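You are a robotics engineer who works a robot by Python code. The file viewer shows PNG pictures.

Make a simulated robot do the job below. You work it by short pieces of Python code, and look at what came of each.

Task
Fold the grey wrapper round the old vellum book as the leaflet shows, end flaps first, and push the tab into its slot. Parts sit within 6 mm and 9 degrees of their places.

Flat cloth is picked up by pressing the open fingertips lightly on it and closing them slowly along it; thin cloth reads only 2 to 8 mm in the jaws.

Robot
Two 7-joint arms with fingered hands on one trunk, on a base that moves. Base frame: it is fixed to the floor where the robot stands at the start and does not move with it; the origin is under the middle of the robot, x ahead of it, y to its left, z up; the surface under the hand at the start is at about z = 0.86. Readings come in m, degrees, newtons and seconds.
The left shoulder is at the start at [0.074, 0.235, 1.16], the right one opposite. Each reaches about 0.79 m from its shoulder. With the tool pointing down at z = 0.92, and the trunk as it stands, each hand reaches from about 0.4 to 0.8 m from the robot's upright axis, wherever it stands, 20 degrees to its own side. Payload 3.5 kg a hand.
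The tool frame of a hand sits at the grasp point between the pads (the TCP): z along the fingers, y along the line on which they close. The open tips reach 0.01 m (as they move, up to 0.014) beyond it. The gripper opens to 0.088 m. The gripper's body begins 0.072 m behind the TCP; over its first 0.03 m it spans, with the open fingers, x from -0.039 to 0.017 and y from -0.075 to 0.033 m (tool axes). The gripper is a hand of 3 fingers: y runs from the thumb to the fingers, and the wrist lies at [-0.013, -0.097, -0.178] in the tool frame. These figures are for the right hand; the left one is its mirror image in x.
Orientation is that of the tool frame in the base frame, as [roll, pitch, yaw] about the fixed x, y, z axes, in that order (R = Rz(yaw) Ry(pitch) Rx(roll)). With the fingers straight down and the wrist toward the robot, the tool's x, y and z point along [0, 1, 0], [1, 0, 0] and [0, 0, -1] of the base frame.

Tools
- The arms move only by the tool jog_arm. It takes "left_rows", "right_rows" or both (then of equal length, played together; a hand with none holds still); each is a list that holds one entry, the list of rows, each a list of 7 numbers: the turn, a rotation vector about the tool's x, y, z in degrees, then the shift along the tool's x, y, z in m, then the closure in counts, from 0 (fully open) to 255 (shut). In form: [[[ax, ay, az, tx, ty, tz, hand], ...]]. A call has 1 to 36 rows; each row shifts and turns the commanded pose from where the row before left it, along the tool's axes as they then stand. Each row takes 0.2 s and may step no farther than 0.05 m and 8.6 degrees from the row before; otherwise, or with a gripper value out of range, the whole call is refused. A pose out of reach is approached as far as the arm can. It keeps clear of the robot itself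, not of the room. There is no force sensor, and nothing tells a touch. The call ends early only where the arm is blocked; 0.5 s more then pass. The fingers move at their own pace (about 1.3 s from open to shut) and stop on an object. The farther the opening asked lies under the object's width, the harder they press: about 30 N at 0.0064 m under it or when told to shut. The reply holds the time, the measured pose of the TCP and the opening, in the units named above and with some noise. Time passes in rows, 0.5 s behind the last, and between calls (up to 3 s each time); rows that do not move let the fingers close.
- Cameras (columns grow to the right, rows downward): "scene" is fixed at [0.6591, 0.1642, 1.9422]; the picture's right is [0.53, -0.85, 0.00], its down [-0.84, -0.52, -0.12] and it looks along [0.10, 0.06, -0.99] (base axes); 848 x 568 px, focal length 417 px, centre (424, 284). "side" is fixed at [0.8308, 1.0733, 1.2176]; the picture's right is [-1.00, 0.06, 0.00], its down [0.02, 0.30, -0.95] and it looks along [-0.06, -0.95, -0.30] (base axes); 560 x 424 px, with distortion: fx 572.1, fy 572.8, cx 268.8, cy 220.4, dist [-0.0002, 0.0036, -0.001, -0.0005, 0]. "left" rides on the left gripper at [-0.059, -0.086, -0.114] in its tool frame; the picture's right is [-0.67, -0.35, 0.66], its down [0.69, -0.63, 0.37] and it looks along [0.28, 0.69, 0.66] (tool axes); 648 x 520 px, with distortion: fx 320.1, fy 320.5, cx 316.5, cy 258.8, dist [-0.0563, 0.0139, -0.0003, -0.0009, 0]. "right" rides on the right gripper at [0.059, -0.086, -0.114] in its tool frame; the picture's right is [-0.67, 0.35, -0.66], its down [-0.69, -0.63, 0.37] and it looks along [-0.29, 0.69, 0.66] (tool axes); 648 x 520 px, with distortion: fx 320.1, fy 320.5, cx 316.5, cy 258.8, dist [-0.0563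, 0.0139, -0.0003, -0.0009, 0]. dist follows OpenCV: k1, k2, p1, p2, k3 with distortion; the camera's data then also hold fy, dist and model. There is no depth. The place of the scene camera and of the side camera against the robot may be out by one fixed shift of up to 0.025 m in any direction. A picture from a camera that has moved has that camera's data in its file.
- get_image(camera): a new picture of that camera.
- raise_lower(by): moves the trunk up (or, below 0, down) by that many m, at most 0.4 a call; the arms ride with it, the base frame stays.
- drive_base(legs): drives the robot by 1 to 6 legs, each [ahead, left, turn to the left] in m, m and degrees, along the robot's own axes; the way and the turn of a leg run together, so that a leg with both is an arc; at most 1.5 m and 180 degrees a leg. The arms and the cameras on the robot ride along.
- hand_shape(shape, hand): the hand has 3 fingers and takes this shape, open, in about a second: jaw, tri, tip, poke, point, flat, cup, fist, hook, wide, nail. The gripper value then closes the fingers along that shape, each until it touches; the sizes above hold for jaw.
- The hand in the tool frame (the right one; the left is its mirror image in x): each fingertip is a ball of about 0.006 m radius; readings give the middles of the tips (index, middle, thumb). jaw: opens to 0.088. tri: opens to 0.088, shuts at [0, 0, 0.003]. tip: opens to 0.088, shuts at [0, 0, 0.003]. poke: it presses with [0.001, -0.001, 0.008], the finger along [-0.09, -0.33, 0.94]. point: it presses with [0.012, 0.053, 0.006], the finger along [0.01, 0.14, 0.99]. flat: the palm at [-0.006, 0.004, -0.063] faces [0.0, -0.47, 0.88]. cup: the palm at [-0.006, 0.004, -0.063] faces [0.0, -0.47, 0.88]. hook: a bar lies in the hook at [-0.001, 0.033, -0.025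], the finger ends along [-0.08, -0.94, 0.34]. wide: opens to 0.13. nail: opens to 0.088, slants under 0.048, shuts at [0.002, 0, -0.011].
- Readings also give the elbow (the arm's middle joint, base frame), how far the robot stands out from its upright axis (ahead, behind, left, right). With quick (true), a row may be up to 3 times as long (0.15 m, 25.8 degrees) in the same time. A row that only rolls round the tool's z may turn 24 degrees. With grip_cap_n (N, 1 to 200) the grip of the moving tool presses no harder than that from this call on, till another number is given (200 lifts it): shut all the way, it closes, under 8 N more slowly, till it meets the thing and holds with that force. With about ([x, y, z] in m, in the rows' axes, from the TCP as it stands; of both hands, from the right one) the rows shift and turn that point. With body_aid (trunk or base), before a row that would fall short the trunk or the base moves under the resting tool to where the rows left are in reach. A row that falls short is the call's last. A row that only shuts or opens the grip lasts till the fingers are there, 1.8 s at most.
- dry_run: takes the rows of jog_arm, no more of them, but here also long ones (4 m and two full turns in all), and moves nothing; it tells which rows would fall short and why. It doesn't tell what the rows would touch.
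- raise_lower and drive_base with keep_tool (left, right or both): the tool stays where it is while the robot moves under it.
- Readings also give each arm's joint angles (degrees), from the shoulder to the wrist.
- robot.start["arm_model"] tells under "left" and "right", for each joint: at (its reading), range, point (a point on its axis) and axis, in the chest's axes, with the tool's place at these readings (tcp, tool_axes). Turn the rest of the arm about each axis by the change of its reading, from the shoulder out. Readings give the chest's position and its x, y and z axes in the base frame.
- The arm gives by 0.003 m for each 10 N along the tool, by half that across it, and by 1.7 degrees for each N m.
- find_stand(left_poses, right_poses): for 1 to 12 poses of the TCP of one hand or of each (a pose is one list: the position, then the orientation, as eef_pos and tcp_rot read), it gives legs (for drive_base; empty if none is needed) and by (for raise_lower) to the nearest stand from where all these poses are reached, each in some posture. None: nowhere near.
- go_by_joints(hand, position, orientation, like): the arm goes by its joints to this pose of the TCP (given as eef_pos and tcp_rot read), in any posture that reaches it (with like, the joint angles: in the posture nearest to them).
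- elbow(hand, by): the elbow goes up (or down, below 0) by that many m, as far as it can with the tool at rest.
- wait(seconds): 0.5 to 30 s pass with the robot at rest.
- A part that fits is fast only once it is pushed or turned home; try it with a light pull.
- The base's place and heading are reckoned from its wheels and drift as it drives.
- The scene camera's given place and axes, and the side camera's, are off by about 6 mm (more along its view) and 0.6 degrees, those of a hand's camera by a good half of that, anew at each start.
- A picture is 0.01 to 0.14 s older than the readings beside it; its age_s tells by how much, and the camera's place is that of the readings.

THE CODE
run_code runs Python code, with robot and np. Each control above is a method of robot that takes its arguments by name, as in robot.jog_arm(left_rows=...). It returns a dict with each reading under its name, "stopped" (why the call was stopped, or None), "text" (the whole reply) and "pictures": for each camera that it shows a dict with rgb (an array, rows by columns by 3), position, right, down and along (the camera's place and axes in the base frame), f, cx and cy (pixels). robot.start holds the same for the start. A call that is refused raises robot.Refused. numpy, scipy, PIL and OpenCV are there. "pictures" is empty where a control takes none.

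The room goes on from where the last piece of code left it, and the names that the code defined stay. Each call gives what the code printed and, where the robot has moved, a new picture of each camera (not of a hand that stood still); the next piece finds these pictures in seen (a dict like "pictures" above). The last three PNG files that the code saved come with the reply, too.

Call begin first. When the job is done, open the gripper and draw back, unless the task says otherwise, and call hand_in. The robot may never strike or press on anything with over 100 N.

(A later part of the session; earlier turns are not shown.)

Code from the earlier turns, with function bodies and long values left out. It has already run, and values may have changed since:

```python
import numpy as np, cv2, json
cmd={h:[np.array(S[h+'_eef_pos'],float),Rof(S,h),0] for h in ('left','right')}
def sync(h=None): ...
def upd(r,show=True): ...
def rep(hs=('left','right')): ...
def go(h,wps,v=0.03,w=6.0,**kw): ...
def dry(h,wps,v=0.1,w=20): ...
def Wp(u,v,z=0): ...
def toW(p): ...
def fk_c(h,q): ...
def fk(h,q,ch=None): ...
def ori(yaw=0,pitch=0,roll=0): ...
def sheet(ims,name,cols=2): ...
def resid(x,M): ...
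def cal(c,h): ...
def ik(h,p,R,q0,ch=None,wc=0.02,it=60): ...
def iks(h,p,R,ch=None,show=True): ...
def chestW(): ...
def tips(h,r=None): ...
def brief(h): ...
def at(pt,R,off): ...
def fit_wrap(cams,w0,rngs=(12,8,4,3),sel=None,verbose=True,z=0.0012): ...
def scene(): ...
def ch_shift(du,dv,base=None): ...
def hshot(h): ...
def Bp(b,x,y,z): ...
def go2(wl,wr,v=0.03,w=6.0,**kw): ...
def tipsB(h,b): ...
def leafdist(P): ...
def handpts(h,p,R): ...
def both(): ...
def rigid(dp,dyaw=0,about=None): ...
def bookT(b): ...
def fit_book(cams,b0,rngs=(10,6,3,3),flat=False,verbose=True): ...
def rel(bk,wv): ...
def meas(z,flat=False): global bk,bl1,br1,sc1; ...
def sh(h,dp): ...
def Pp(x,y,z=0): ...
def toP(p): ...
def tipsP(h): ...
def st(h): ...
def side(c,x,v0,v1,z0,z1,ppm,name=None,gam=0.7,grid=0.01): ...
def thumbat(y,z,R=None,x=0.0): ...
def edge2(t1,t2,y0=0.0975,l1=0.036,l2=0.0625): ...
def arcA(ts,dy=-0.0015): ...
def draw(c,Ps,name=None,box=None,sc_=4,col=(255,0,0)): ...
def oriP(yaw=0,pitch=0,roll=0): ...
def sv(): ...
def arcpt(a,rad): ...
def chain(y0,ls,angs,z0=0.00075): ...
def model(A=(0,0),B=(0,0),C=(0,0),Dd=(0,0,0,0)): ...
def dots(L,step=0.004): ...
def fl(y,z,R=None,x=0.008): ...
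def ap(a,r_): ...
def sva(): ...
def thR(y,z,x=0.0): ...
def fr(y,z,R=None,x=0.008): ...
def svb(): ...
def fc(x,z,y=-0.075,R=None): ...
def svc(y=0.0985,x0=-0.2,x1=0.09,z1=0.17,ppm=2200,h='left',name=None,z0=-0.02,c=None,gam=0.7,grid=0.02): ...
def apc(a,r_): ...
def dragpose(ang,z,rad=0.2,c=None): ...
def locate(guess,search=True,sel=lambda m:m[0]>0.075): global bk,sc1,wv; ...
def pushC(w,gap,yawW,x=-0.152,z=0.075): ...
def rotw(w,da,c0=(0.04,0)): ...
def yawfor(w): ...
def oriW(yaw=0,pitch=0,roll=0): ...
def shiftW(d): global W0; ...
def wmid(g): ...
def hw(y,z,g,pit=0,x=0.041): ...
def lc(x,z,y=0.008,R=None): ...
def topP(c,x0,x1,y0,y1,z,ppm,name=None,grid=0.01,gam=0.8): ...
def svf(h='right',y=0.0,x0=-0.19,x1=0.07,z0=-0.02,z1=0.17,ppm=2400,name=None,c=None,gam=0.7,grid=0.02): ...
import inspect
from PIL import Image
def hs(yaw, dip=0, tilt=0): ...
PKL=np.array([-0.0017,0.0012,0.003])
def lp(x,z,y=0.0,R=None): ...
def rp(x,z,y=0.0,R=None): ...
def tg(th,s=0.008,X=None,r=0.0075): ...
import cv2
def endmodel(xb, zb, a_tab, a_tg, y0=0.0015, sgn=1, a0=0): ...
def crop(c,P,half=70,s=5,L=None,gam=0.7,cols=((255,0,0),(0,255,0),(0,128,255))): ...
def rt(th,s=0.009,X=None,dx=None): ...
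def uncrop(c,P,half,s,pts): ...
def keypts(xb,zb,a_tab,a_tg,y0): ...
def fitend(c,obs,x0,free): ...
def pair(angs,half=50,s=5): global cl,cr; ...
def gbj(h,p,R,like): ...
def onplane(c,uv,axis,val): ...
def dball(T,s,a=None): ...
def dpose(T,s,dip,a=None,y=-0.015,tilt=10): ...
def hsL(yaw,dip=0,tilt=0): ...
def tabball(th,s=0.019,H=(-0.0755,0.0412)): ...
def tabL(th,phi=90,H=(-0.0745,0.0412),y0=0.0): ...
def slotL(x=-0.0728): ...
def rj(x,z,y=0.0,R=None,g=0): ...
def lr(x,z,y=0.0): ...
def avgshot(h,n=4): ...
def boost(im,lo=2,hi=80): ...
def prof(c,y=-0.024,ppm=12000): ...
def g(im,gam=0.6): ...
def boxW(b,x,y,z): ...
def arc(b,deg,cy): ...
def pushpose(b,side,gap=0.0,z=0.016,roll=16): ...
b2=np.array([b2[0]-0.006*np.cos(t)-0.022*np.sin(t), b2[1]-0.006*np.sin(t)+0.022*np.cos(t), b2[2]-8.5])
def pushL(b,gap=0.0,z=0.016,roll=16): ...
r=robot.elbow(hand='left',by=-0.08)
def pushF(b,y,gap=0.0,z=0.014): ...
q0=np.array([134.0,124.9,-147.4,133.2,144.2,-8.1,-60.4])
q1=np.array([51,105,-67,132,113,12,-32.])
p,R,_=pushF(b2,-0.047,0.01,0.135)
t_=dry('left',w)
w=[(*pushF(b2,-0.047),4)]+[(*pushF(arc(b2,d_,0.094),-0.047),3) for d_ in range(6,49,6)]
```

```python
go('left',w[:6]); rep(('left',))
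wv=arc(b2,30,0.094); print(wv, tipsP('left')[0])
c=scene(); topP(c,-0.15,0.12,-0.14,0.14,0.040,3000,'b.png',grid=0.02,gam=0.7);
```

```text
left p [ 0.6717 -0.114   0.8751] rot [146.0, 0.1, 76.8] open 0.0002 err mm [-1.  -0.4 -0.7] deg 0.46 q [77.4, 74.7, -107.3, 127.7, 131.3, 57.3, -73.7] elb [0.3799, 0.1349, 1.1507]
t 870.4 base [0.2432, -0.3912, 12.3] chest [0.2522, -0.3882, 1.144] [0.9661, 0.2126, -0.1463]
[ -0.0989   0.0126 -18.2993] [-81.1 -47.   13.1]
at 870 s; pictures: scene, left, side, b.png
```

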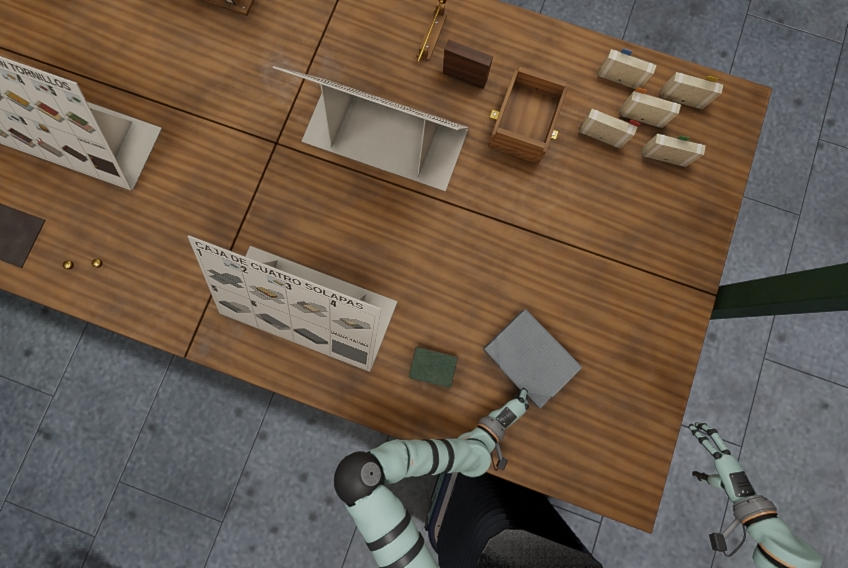

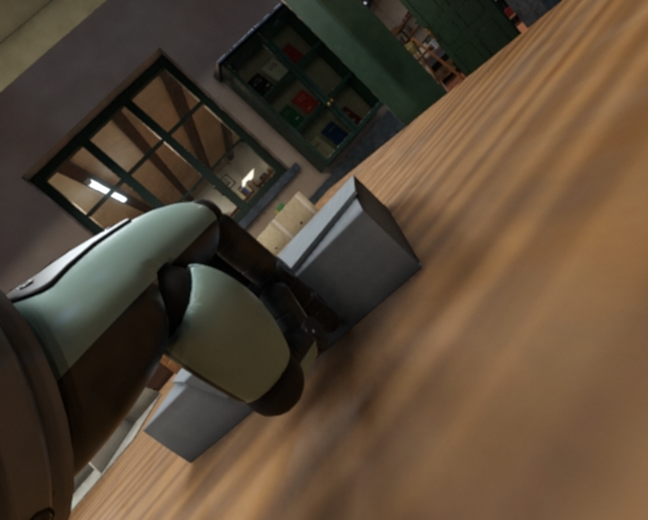

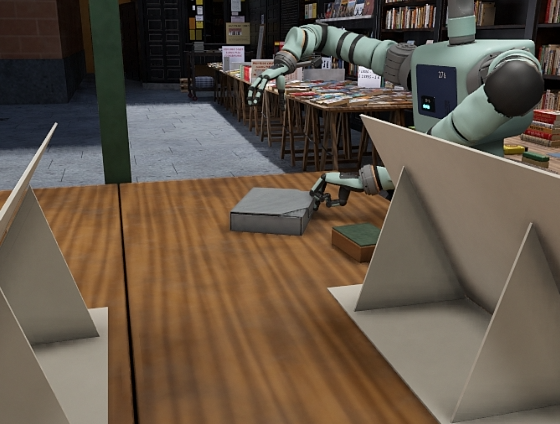

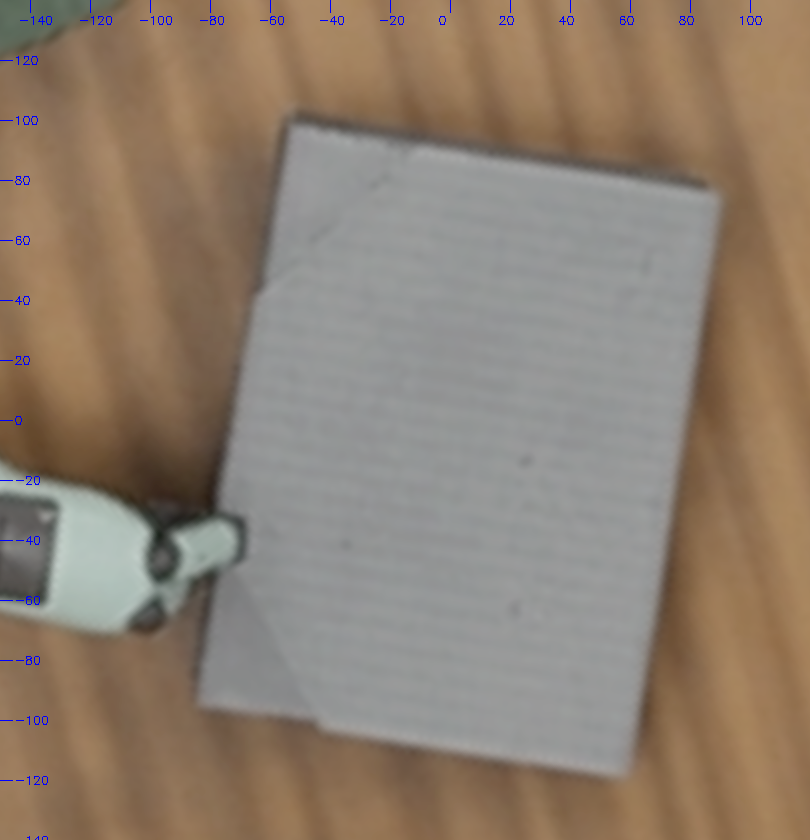

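```python
b3=np.array([-0.0968,0.0016,-27.1])
w=[(*pushF(b3,-0.052),2)]+[(*pushF(arc(b3,d_,0.155),-0.052),3) for d_ in (5,10,15,20,25,30)]
t_=dry('left',w); print(t_)
if t_.startswith('every row'): go('left',w)
rep(('left',))
wv=arc(b3,30,0.155); print(wv, tipsP('left')[0])
c=scene(); topP(c,-0.15,0.12,-0.14,0.14,0.040,3000,'b.png',grid=0.02,gam=0.7);
```

```text
every row is in reach
left fingertips at the last pose, as now bent (base frame): [[0.779, -0.159, 0.874], [0.754, -0.147, 0.907], [0.756, -0.16, 0.903]]
left p [ 0.7783 -0.1573  0.8762] rot [145.9, 0.1, 86.3] open 0.0002 err mm [ 0.3 -1.2  0.4] deg 0.5 q [83.9, 54.8, -103.3, 110.3, 148.7, 66.0, -80.4] elb [0.4732, 0.0719, 1.135]
t 875.4 base [0.2432, -0.3912, 12.3] chest [0.2536, -0.3875, 1.1446] [0.966, 0.2126, -0.1469]
[-0.0183 -0.0152  2.9   ] [-81.5 -52.6  14.5]
at 875 s; pictures: scene, left, side, b.png
```

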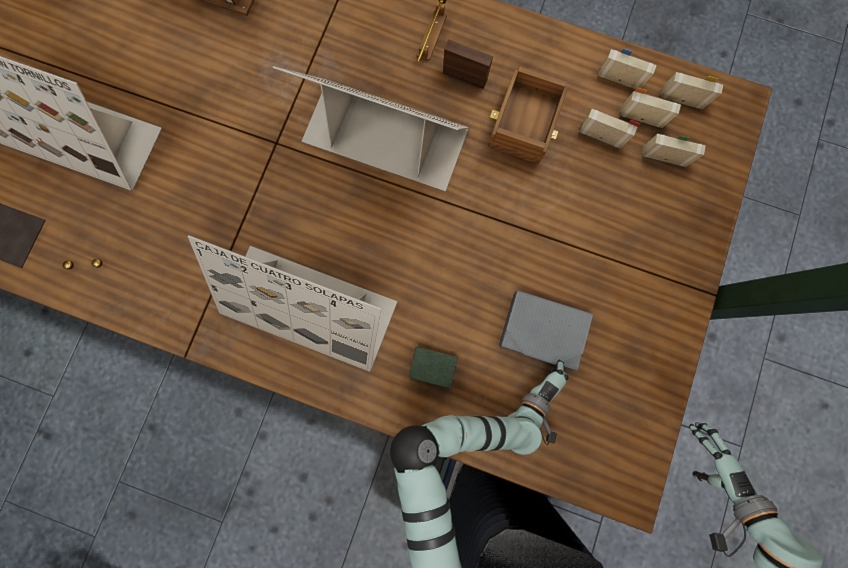

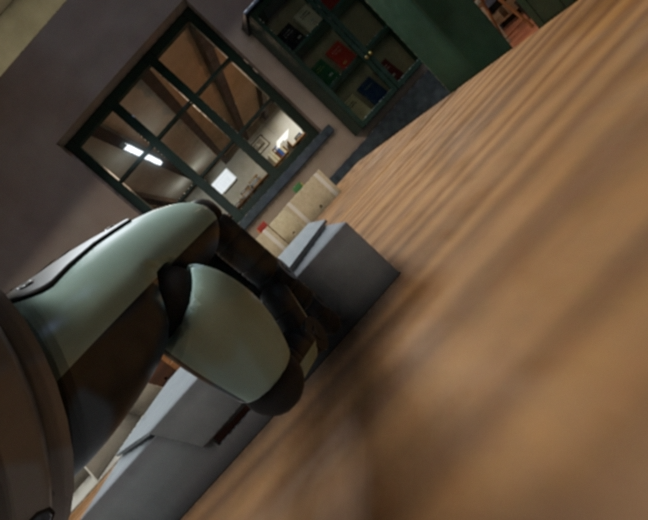

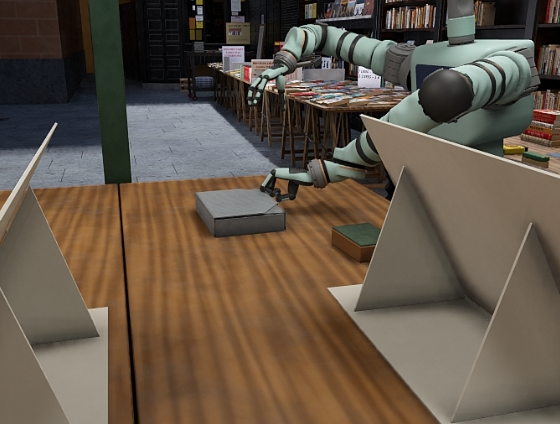

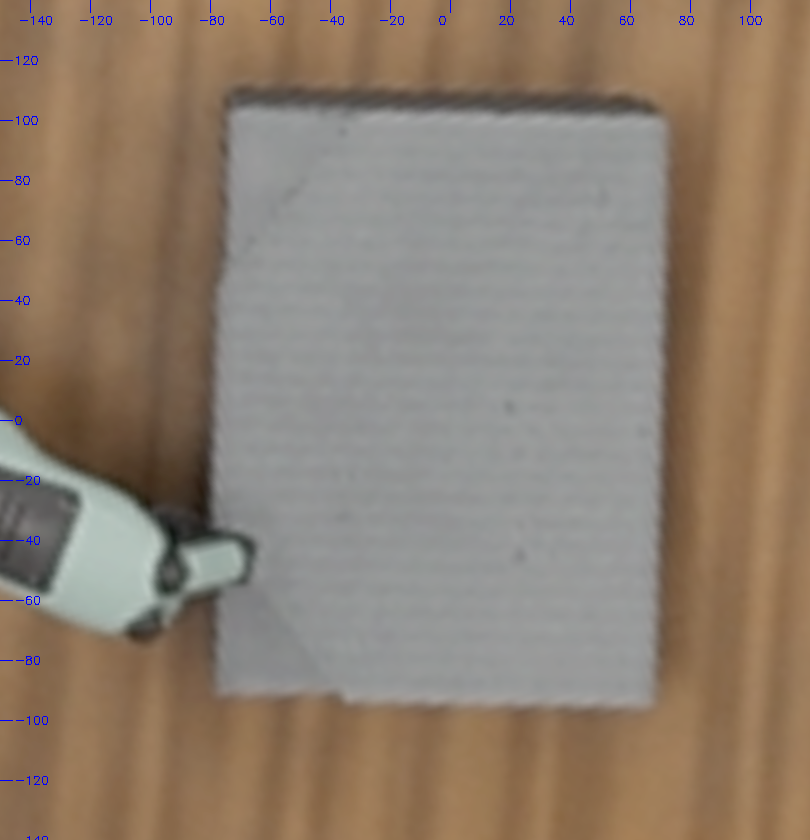

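```python
bf=np.array(wv); bf[1]+=0.005; bf[2]-=1.4; wv=bf.copy()
R=cmd['left'][1]
w=[(*pushF(bf,-0.055,0.03,0.02),4),(at(boxW(bf,-0.15,0.045,0.065),R,PKL),R,0,12)]
t_=dry('left',w); print(t_)
if t_.startswith('every row'): go('left',w)
else: go('left',w[:1])
rep(('left',))
cl0=avgshot('left',2)
upd(robot.wait(seconds=30),False)
cl=avgshot('left',3)
ss=[robot.get_image(camera='side')['pictures']['side']['rgb'].astype(float) for _ in range(4)]
s_=np.mean(ss,0)[175:250,180:305]
s_=cv2.resize((255*(s_/255)**0.6).astype(np.uint8),None,fx=8,fy=8,interpolation=cv2.INTER_CUBIC)
Image.fromarray(s_).save('b.png')
PT=Pp(-0.075,0,0.02)
sheet([crop(cl0,PT,half=100,s=4,gam=0.6),crop(cl,PT,half=100,s=4,gam=0.6)],'a.png')
```

```text
every row is in reach
left fingertips at the last pose, as now bent (base frame): [[0.683, -0.075, 0.925], [0.659, -0.064, 0.958], [0.661, -0.077, 0.953]]
left p [ 0.6824 -0.0731  0.9269] rot [145.9, 0.2, 86.3] open 0.0002 err mm [-0.5 -0.4  0.1] deg 0.53 q [84.9, 81.9, -107.0, 132.3, 143.2, 60.6, -78.2] elb [0.3609, 0.138, 1.1848]
t 879.0 base [0.2432, -0.3912, 12.3] chest [0.2528, -0.3883, 1.1437] [0.9658, 0.2125, -0.1485]
at 909 s; pictures: scene, left, side, b.png, a.png
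```

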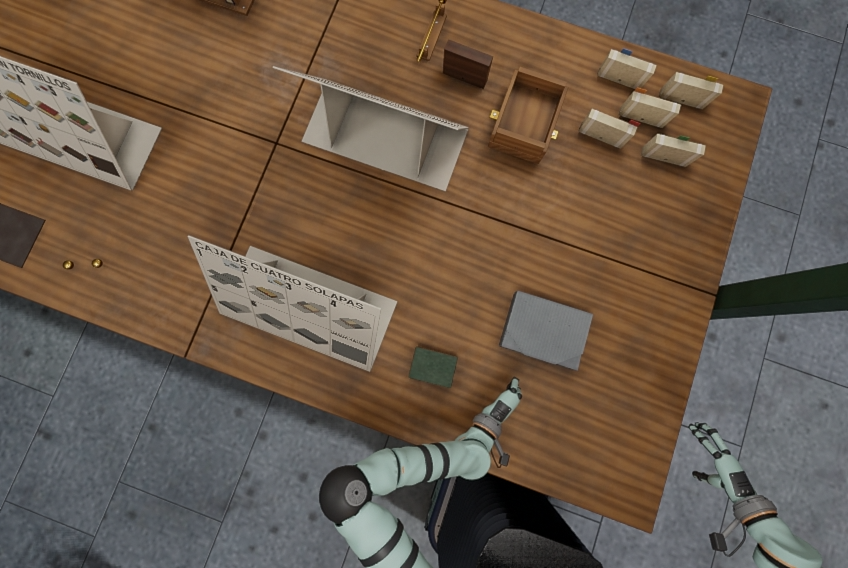

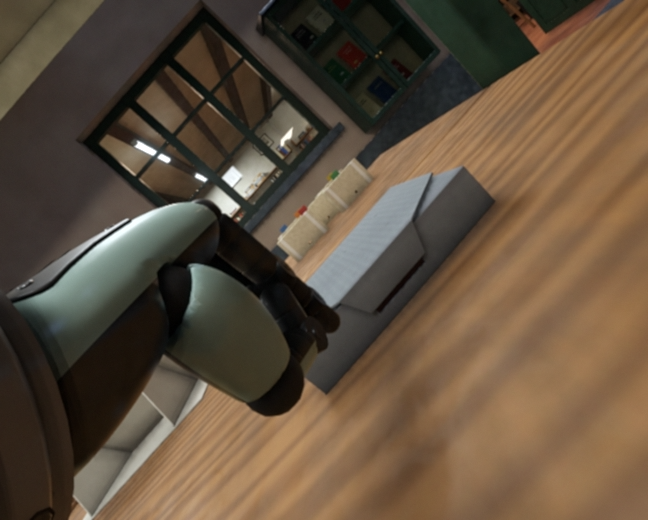

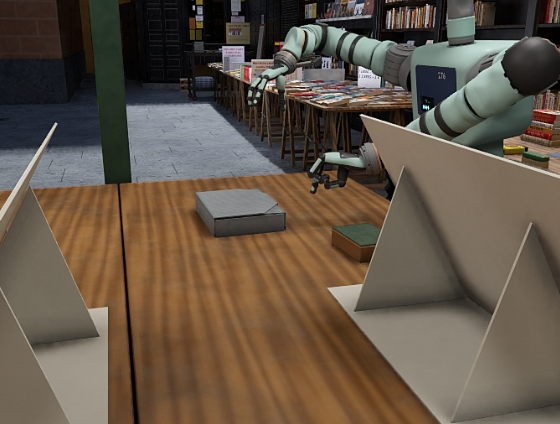

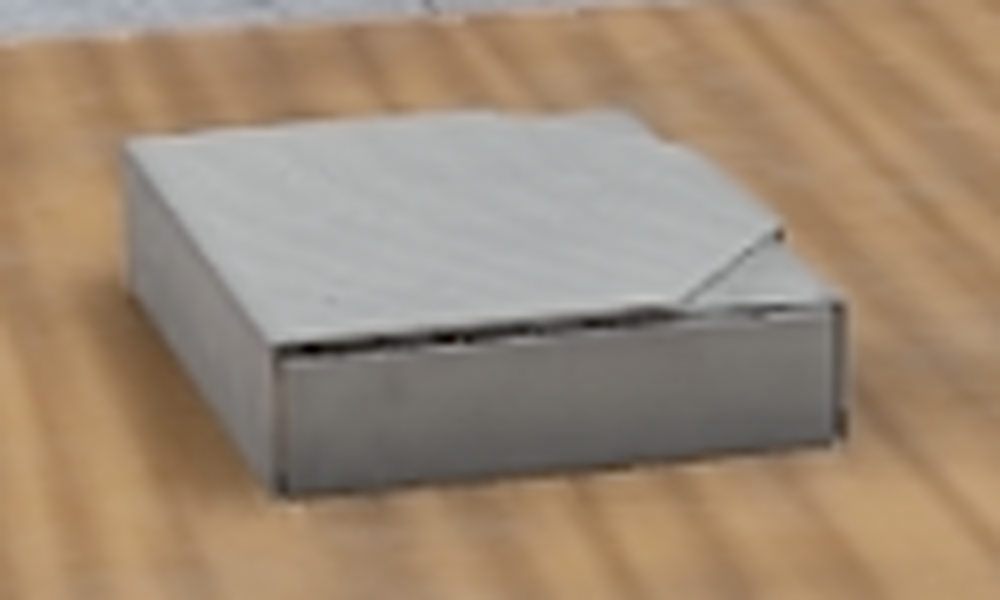

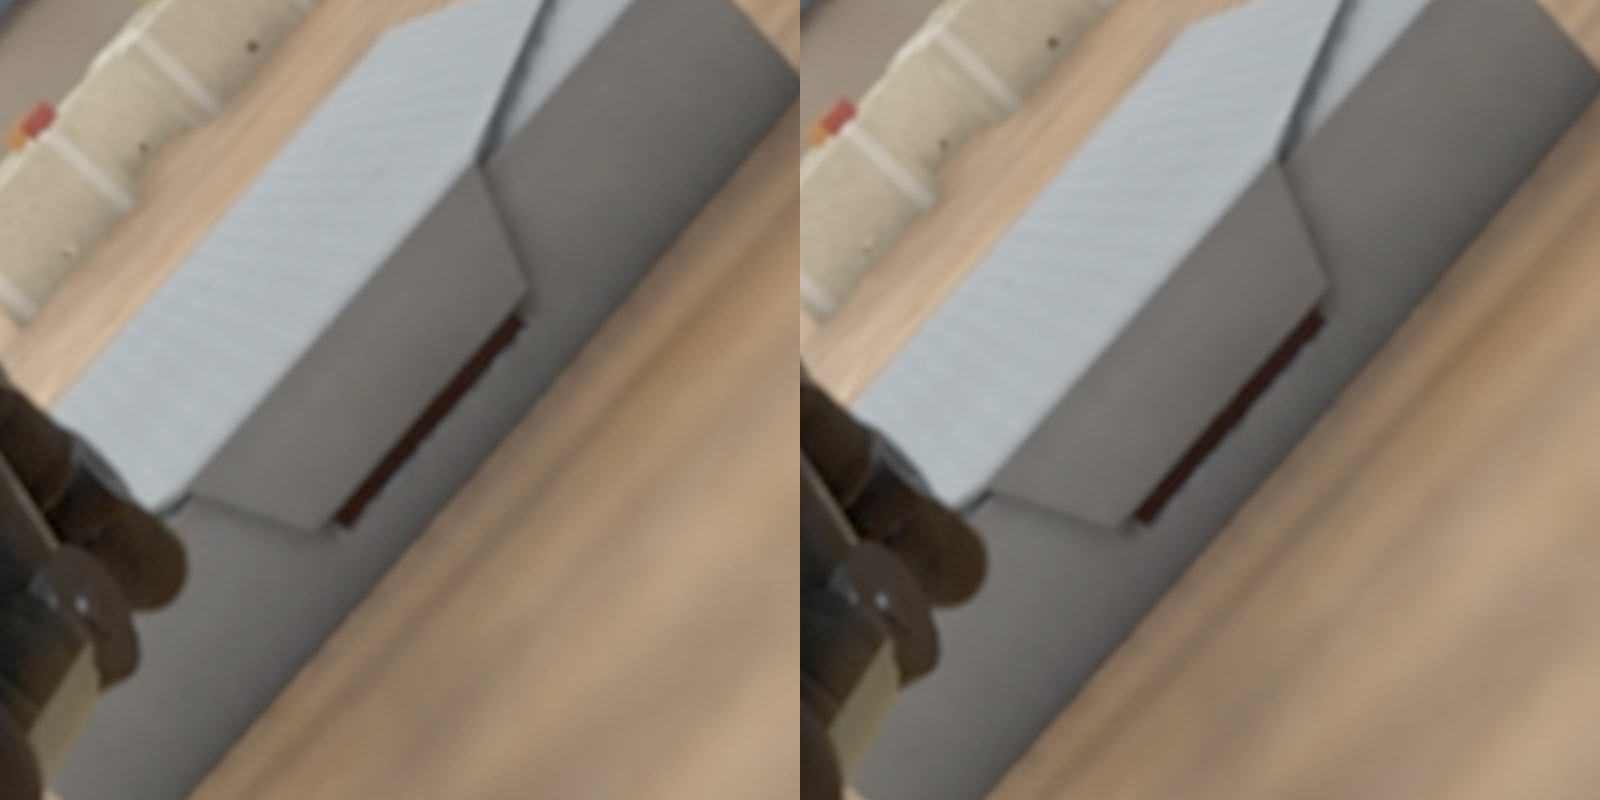

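```python
R2=ori(-20,22,0)
w=[(Wp(-0.19,0.05,0.17),R2,0,10)]
t_=dry('left',w); print(t_)
if t_.startswith('every row'): go('left',w)
upd(robot.hand_shape(shape='jaw',hand='left'),False); cmd['left'][2]=0
upd(robot.wait(seconds=2),False); rep()
c=scene(); d=np.abs(c['rgb'].astype(int)-robot.start['pictures']['scene']['rgb'].astype(int)).sum(2)
Image.fromarray(np.clip(d*1.5,0,255).astype(np.uint8)).save('a.png')
```

```text
left hand would fall short: row 8, 9, 10 (row 8: joint 3, 5 at its end (1 is at the shoulder); short by 0.008 m and 1.0 degrees; another posture of the arm reaches the last pose; with body_aid the robot looks for a place from which the rows are in reach)
left fingertips at the last pose, as now bent (base frame): [[0.661, -0.063, 1.027], [0.644, -0.05, 1.065], [0.644, -0.063, 1.06]]
left p [ 0.6826 -0.0732  0.927 ] rot [145.9, 0.2, 86.3] open 0.0821 err mm [-0.3 -0.5  0.2] deg 0.53 q [84.9, 81.9, -107.0, 132.3, 143.2, 60.6, -78.2] elb [0.3609, 0.138, 1.1848]
right p [ 0.7597 -0.4234  1.0597] rot [168.0, -4.9, 127.7] open 0.0827 err mm [-3.2  3.6 -0.3] deg 0.24 q [96.2, 80.5, -75.6, 125.1, 82.3, -56.3, 72.8] elb [0.5801, -0.8001, 1.2297]
t 912.0 base [0.2432, -0.3912, 12.3] chest [0.2528, -0.3883, 1.1437] [0.9658, 0.2125, -0.1486]
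at 912 s; pictures: scene, left, side, a.png
```

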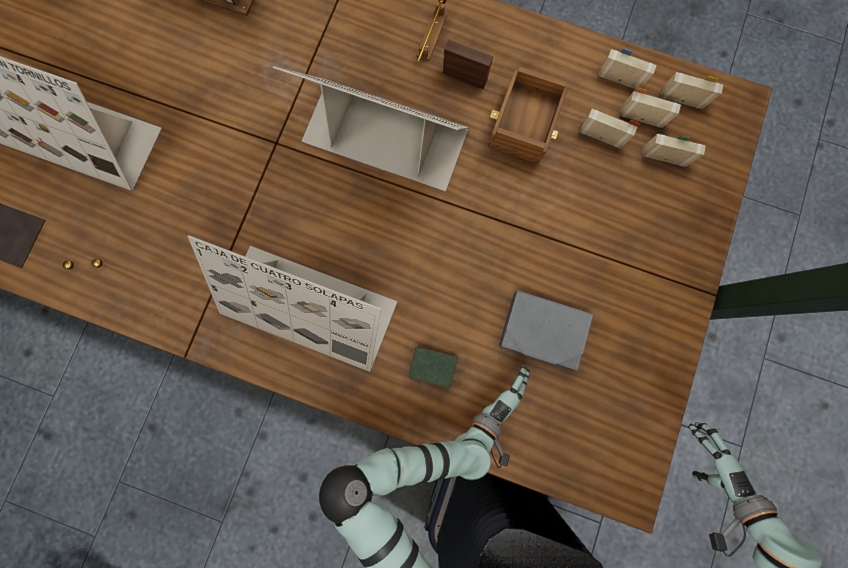

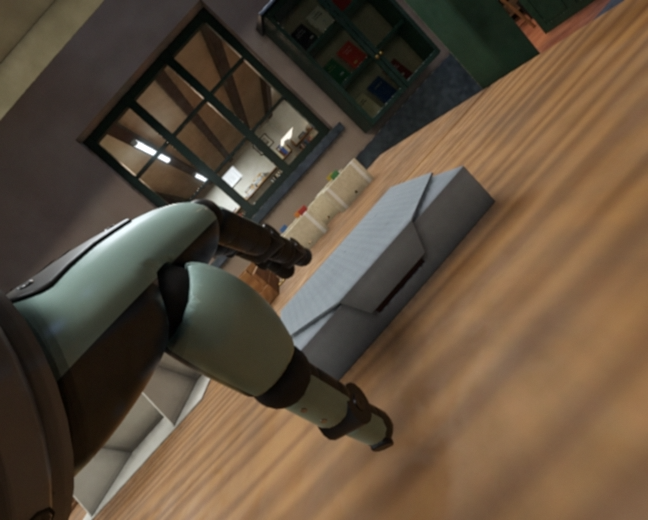

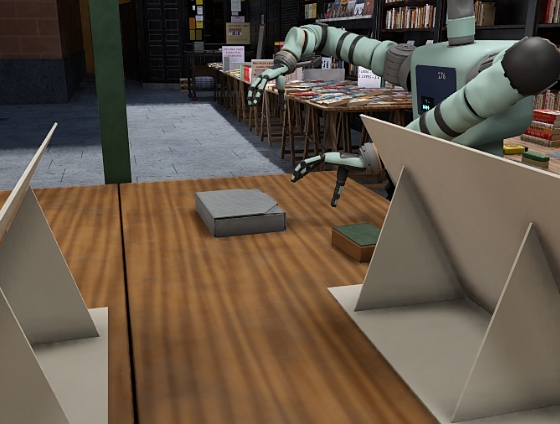

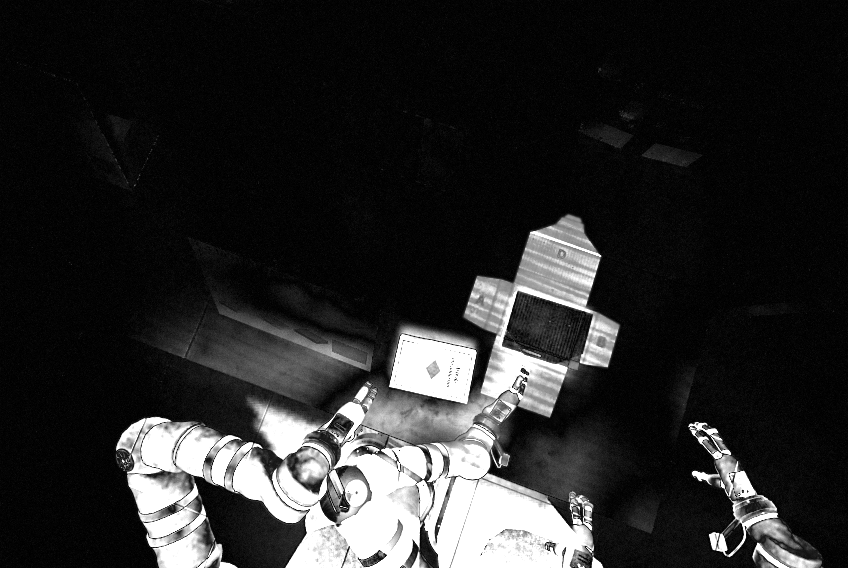

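```python
r=robot.raise_lower(by=0.13); upd(r,False); print(r.get('stopped')); sync(); rep()
print(tipsP('left'),tipsP('right'))
```

```text
None
left p [ 0.6842 -0.0717  1.0557] rot [145.7, -0.1, 86.3] open 0.0821 err mm [0. 0. 0.] deg 0.0 q [70.4, 76.9, -95.3, 124.0, 148.8, 53.6, -81.6] elb [0.3306, 0.1324, 1.2944]
right p [ 0.7616 -0.4244  1.1912] rot [168.0, -5.0, 127.5] open 0.0827 err mm [0. 0. 0.] deg 0.0 q [77.7, 71.6, -62.1, 116.3, 84.3, -61.9, 65.4] elb [0.564, -0.7946, 1.3252]
t 914.1 base [0.2432, -0.3912, 12.3] chest [0.2196, -0.3934, 1.2743] [0.9761, 0.2148, -0.0332]
[[-114.3   31.4  219.2]
 [-106.6   43.2  220.8]
 [-189.5   60.2  166.5]] [[-118.  -289.3  339.7]
 [-111.2 -301.5  337.2]
 [-206.  -331.9  319.7]]
at 914 s; pictures: scene, right, left, side
```

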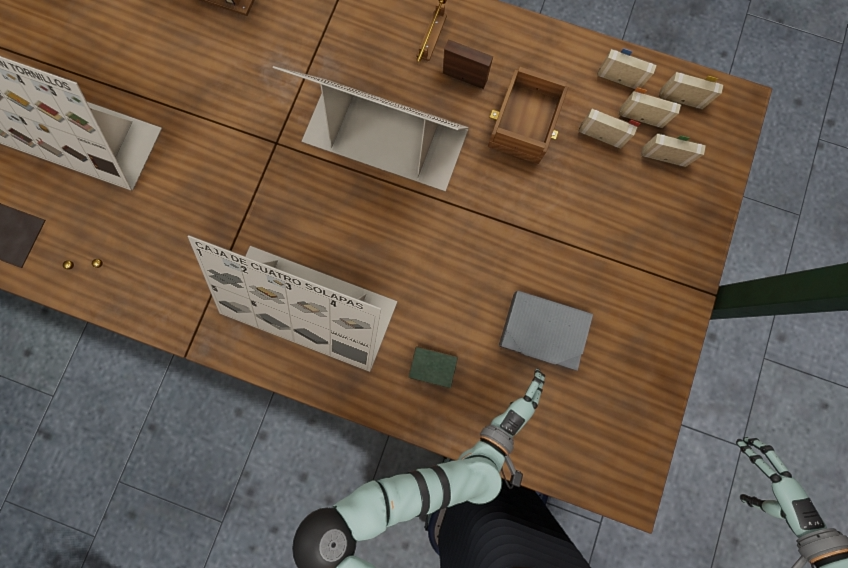

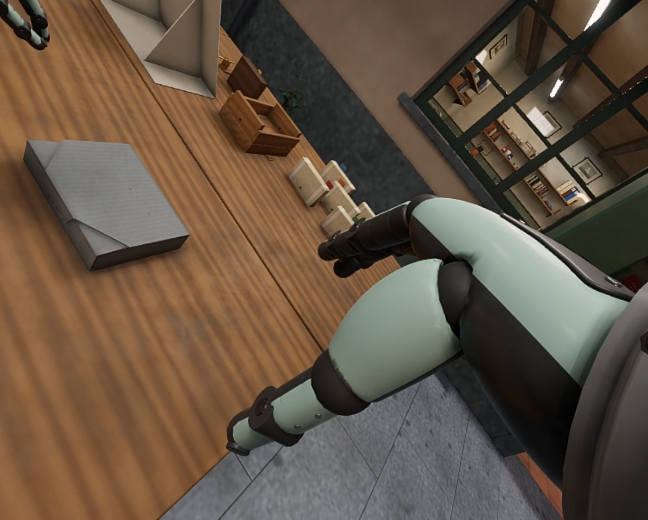

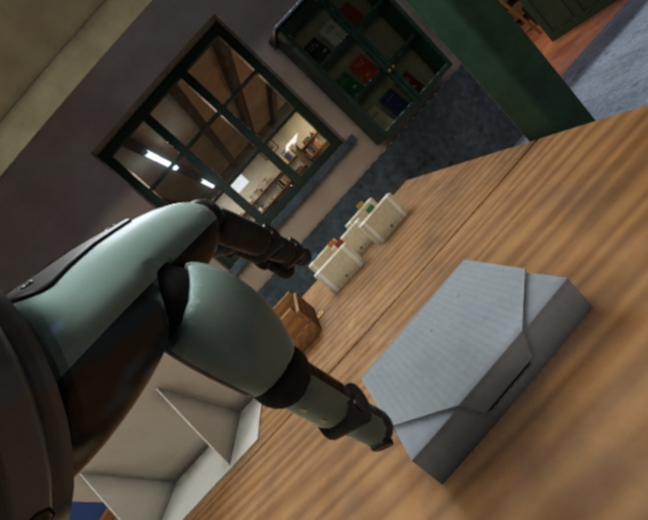

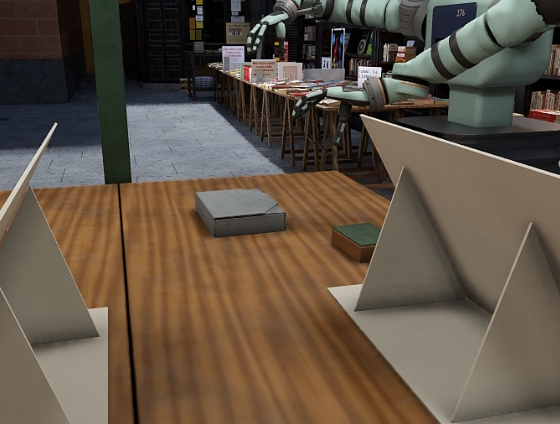

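Request:
hand_in()

```text
Handed in.
```

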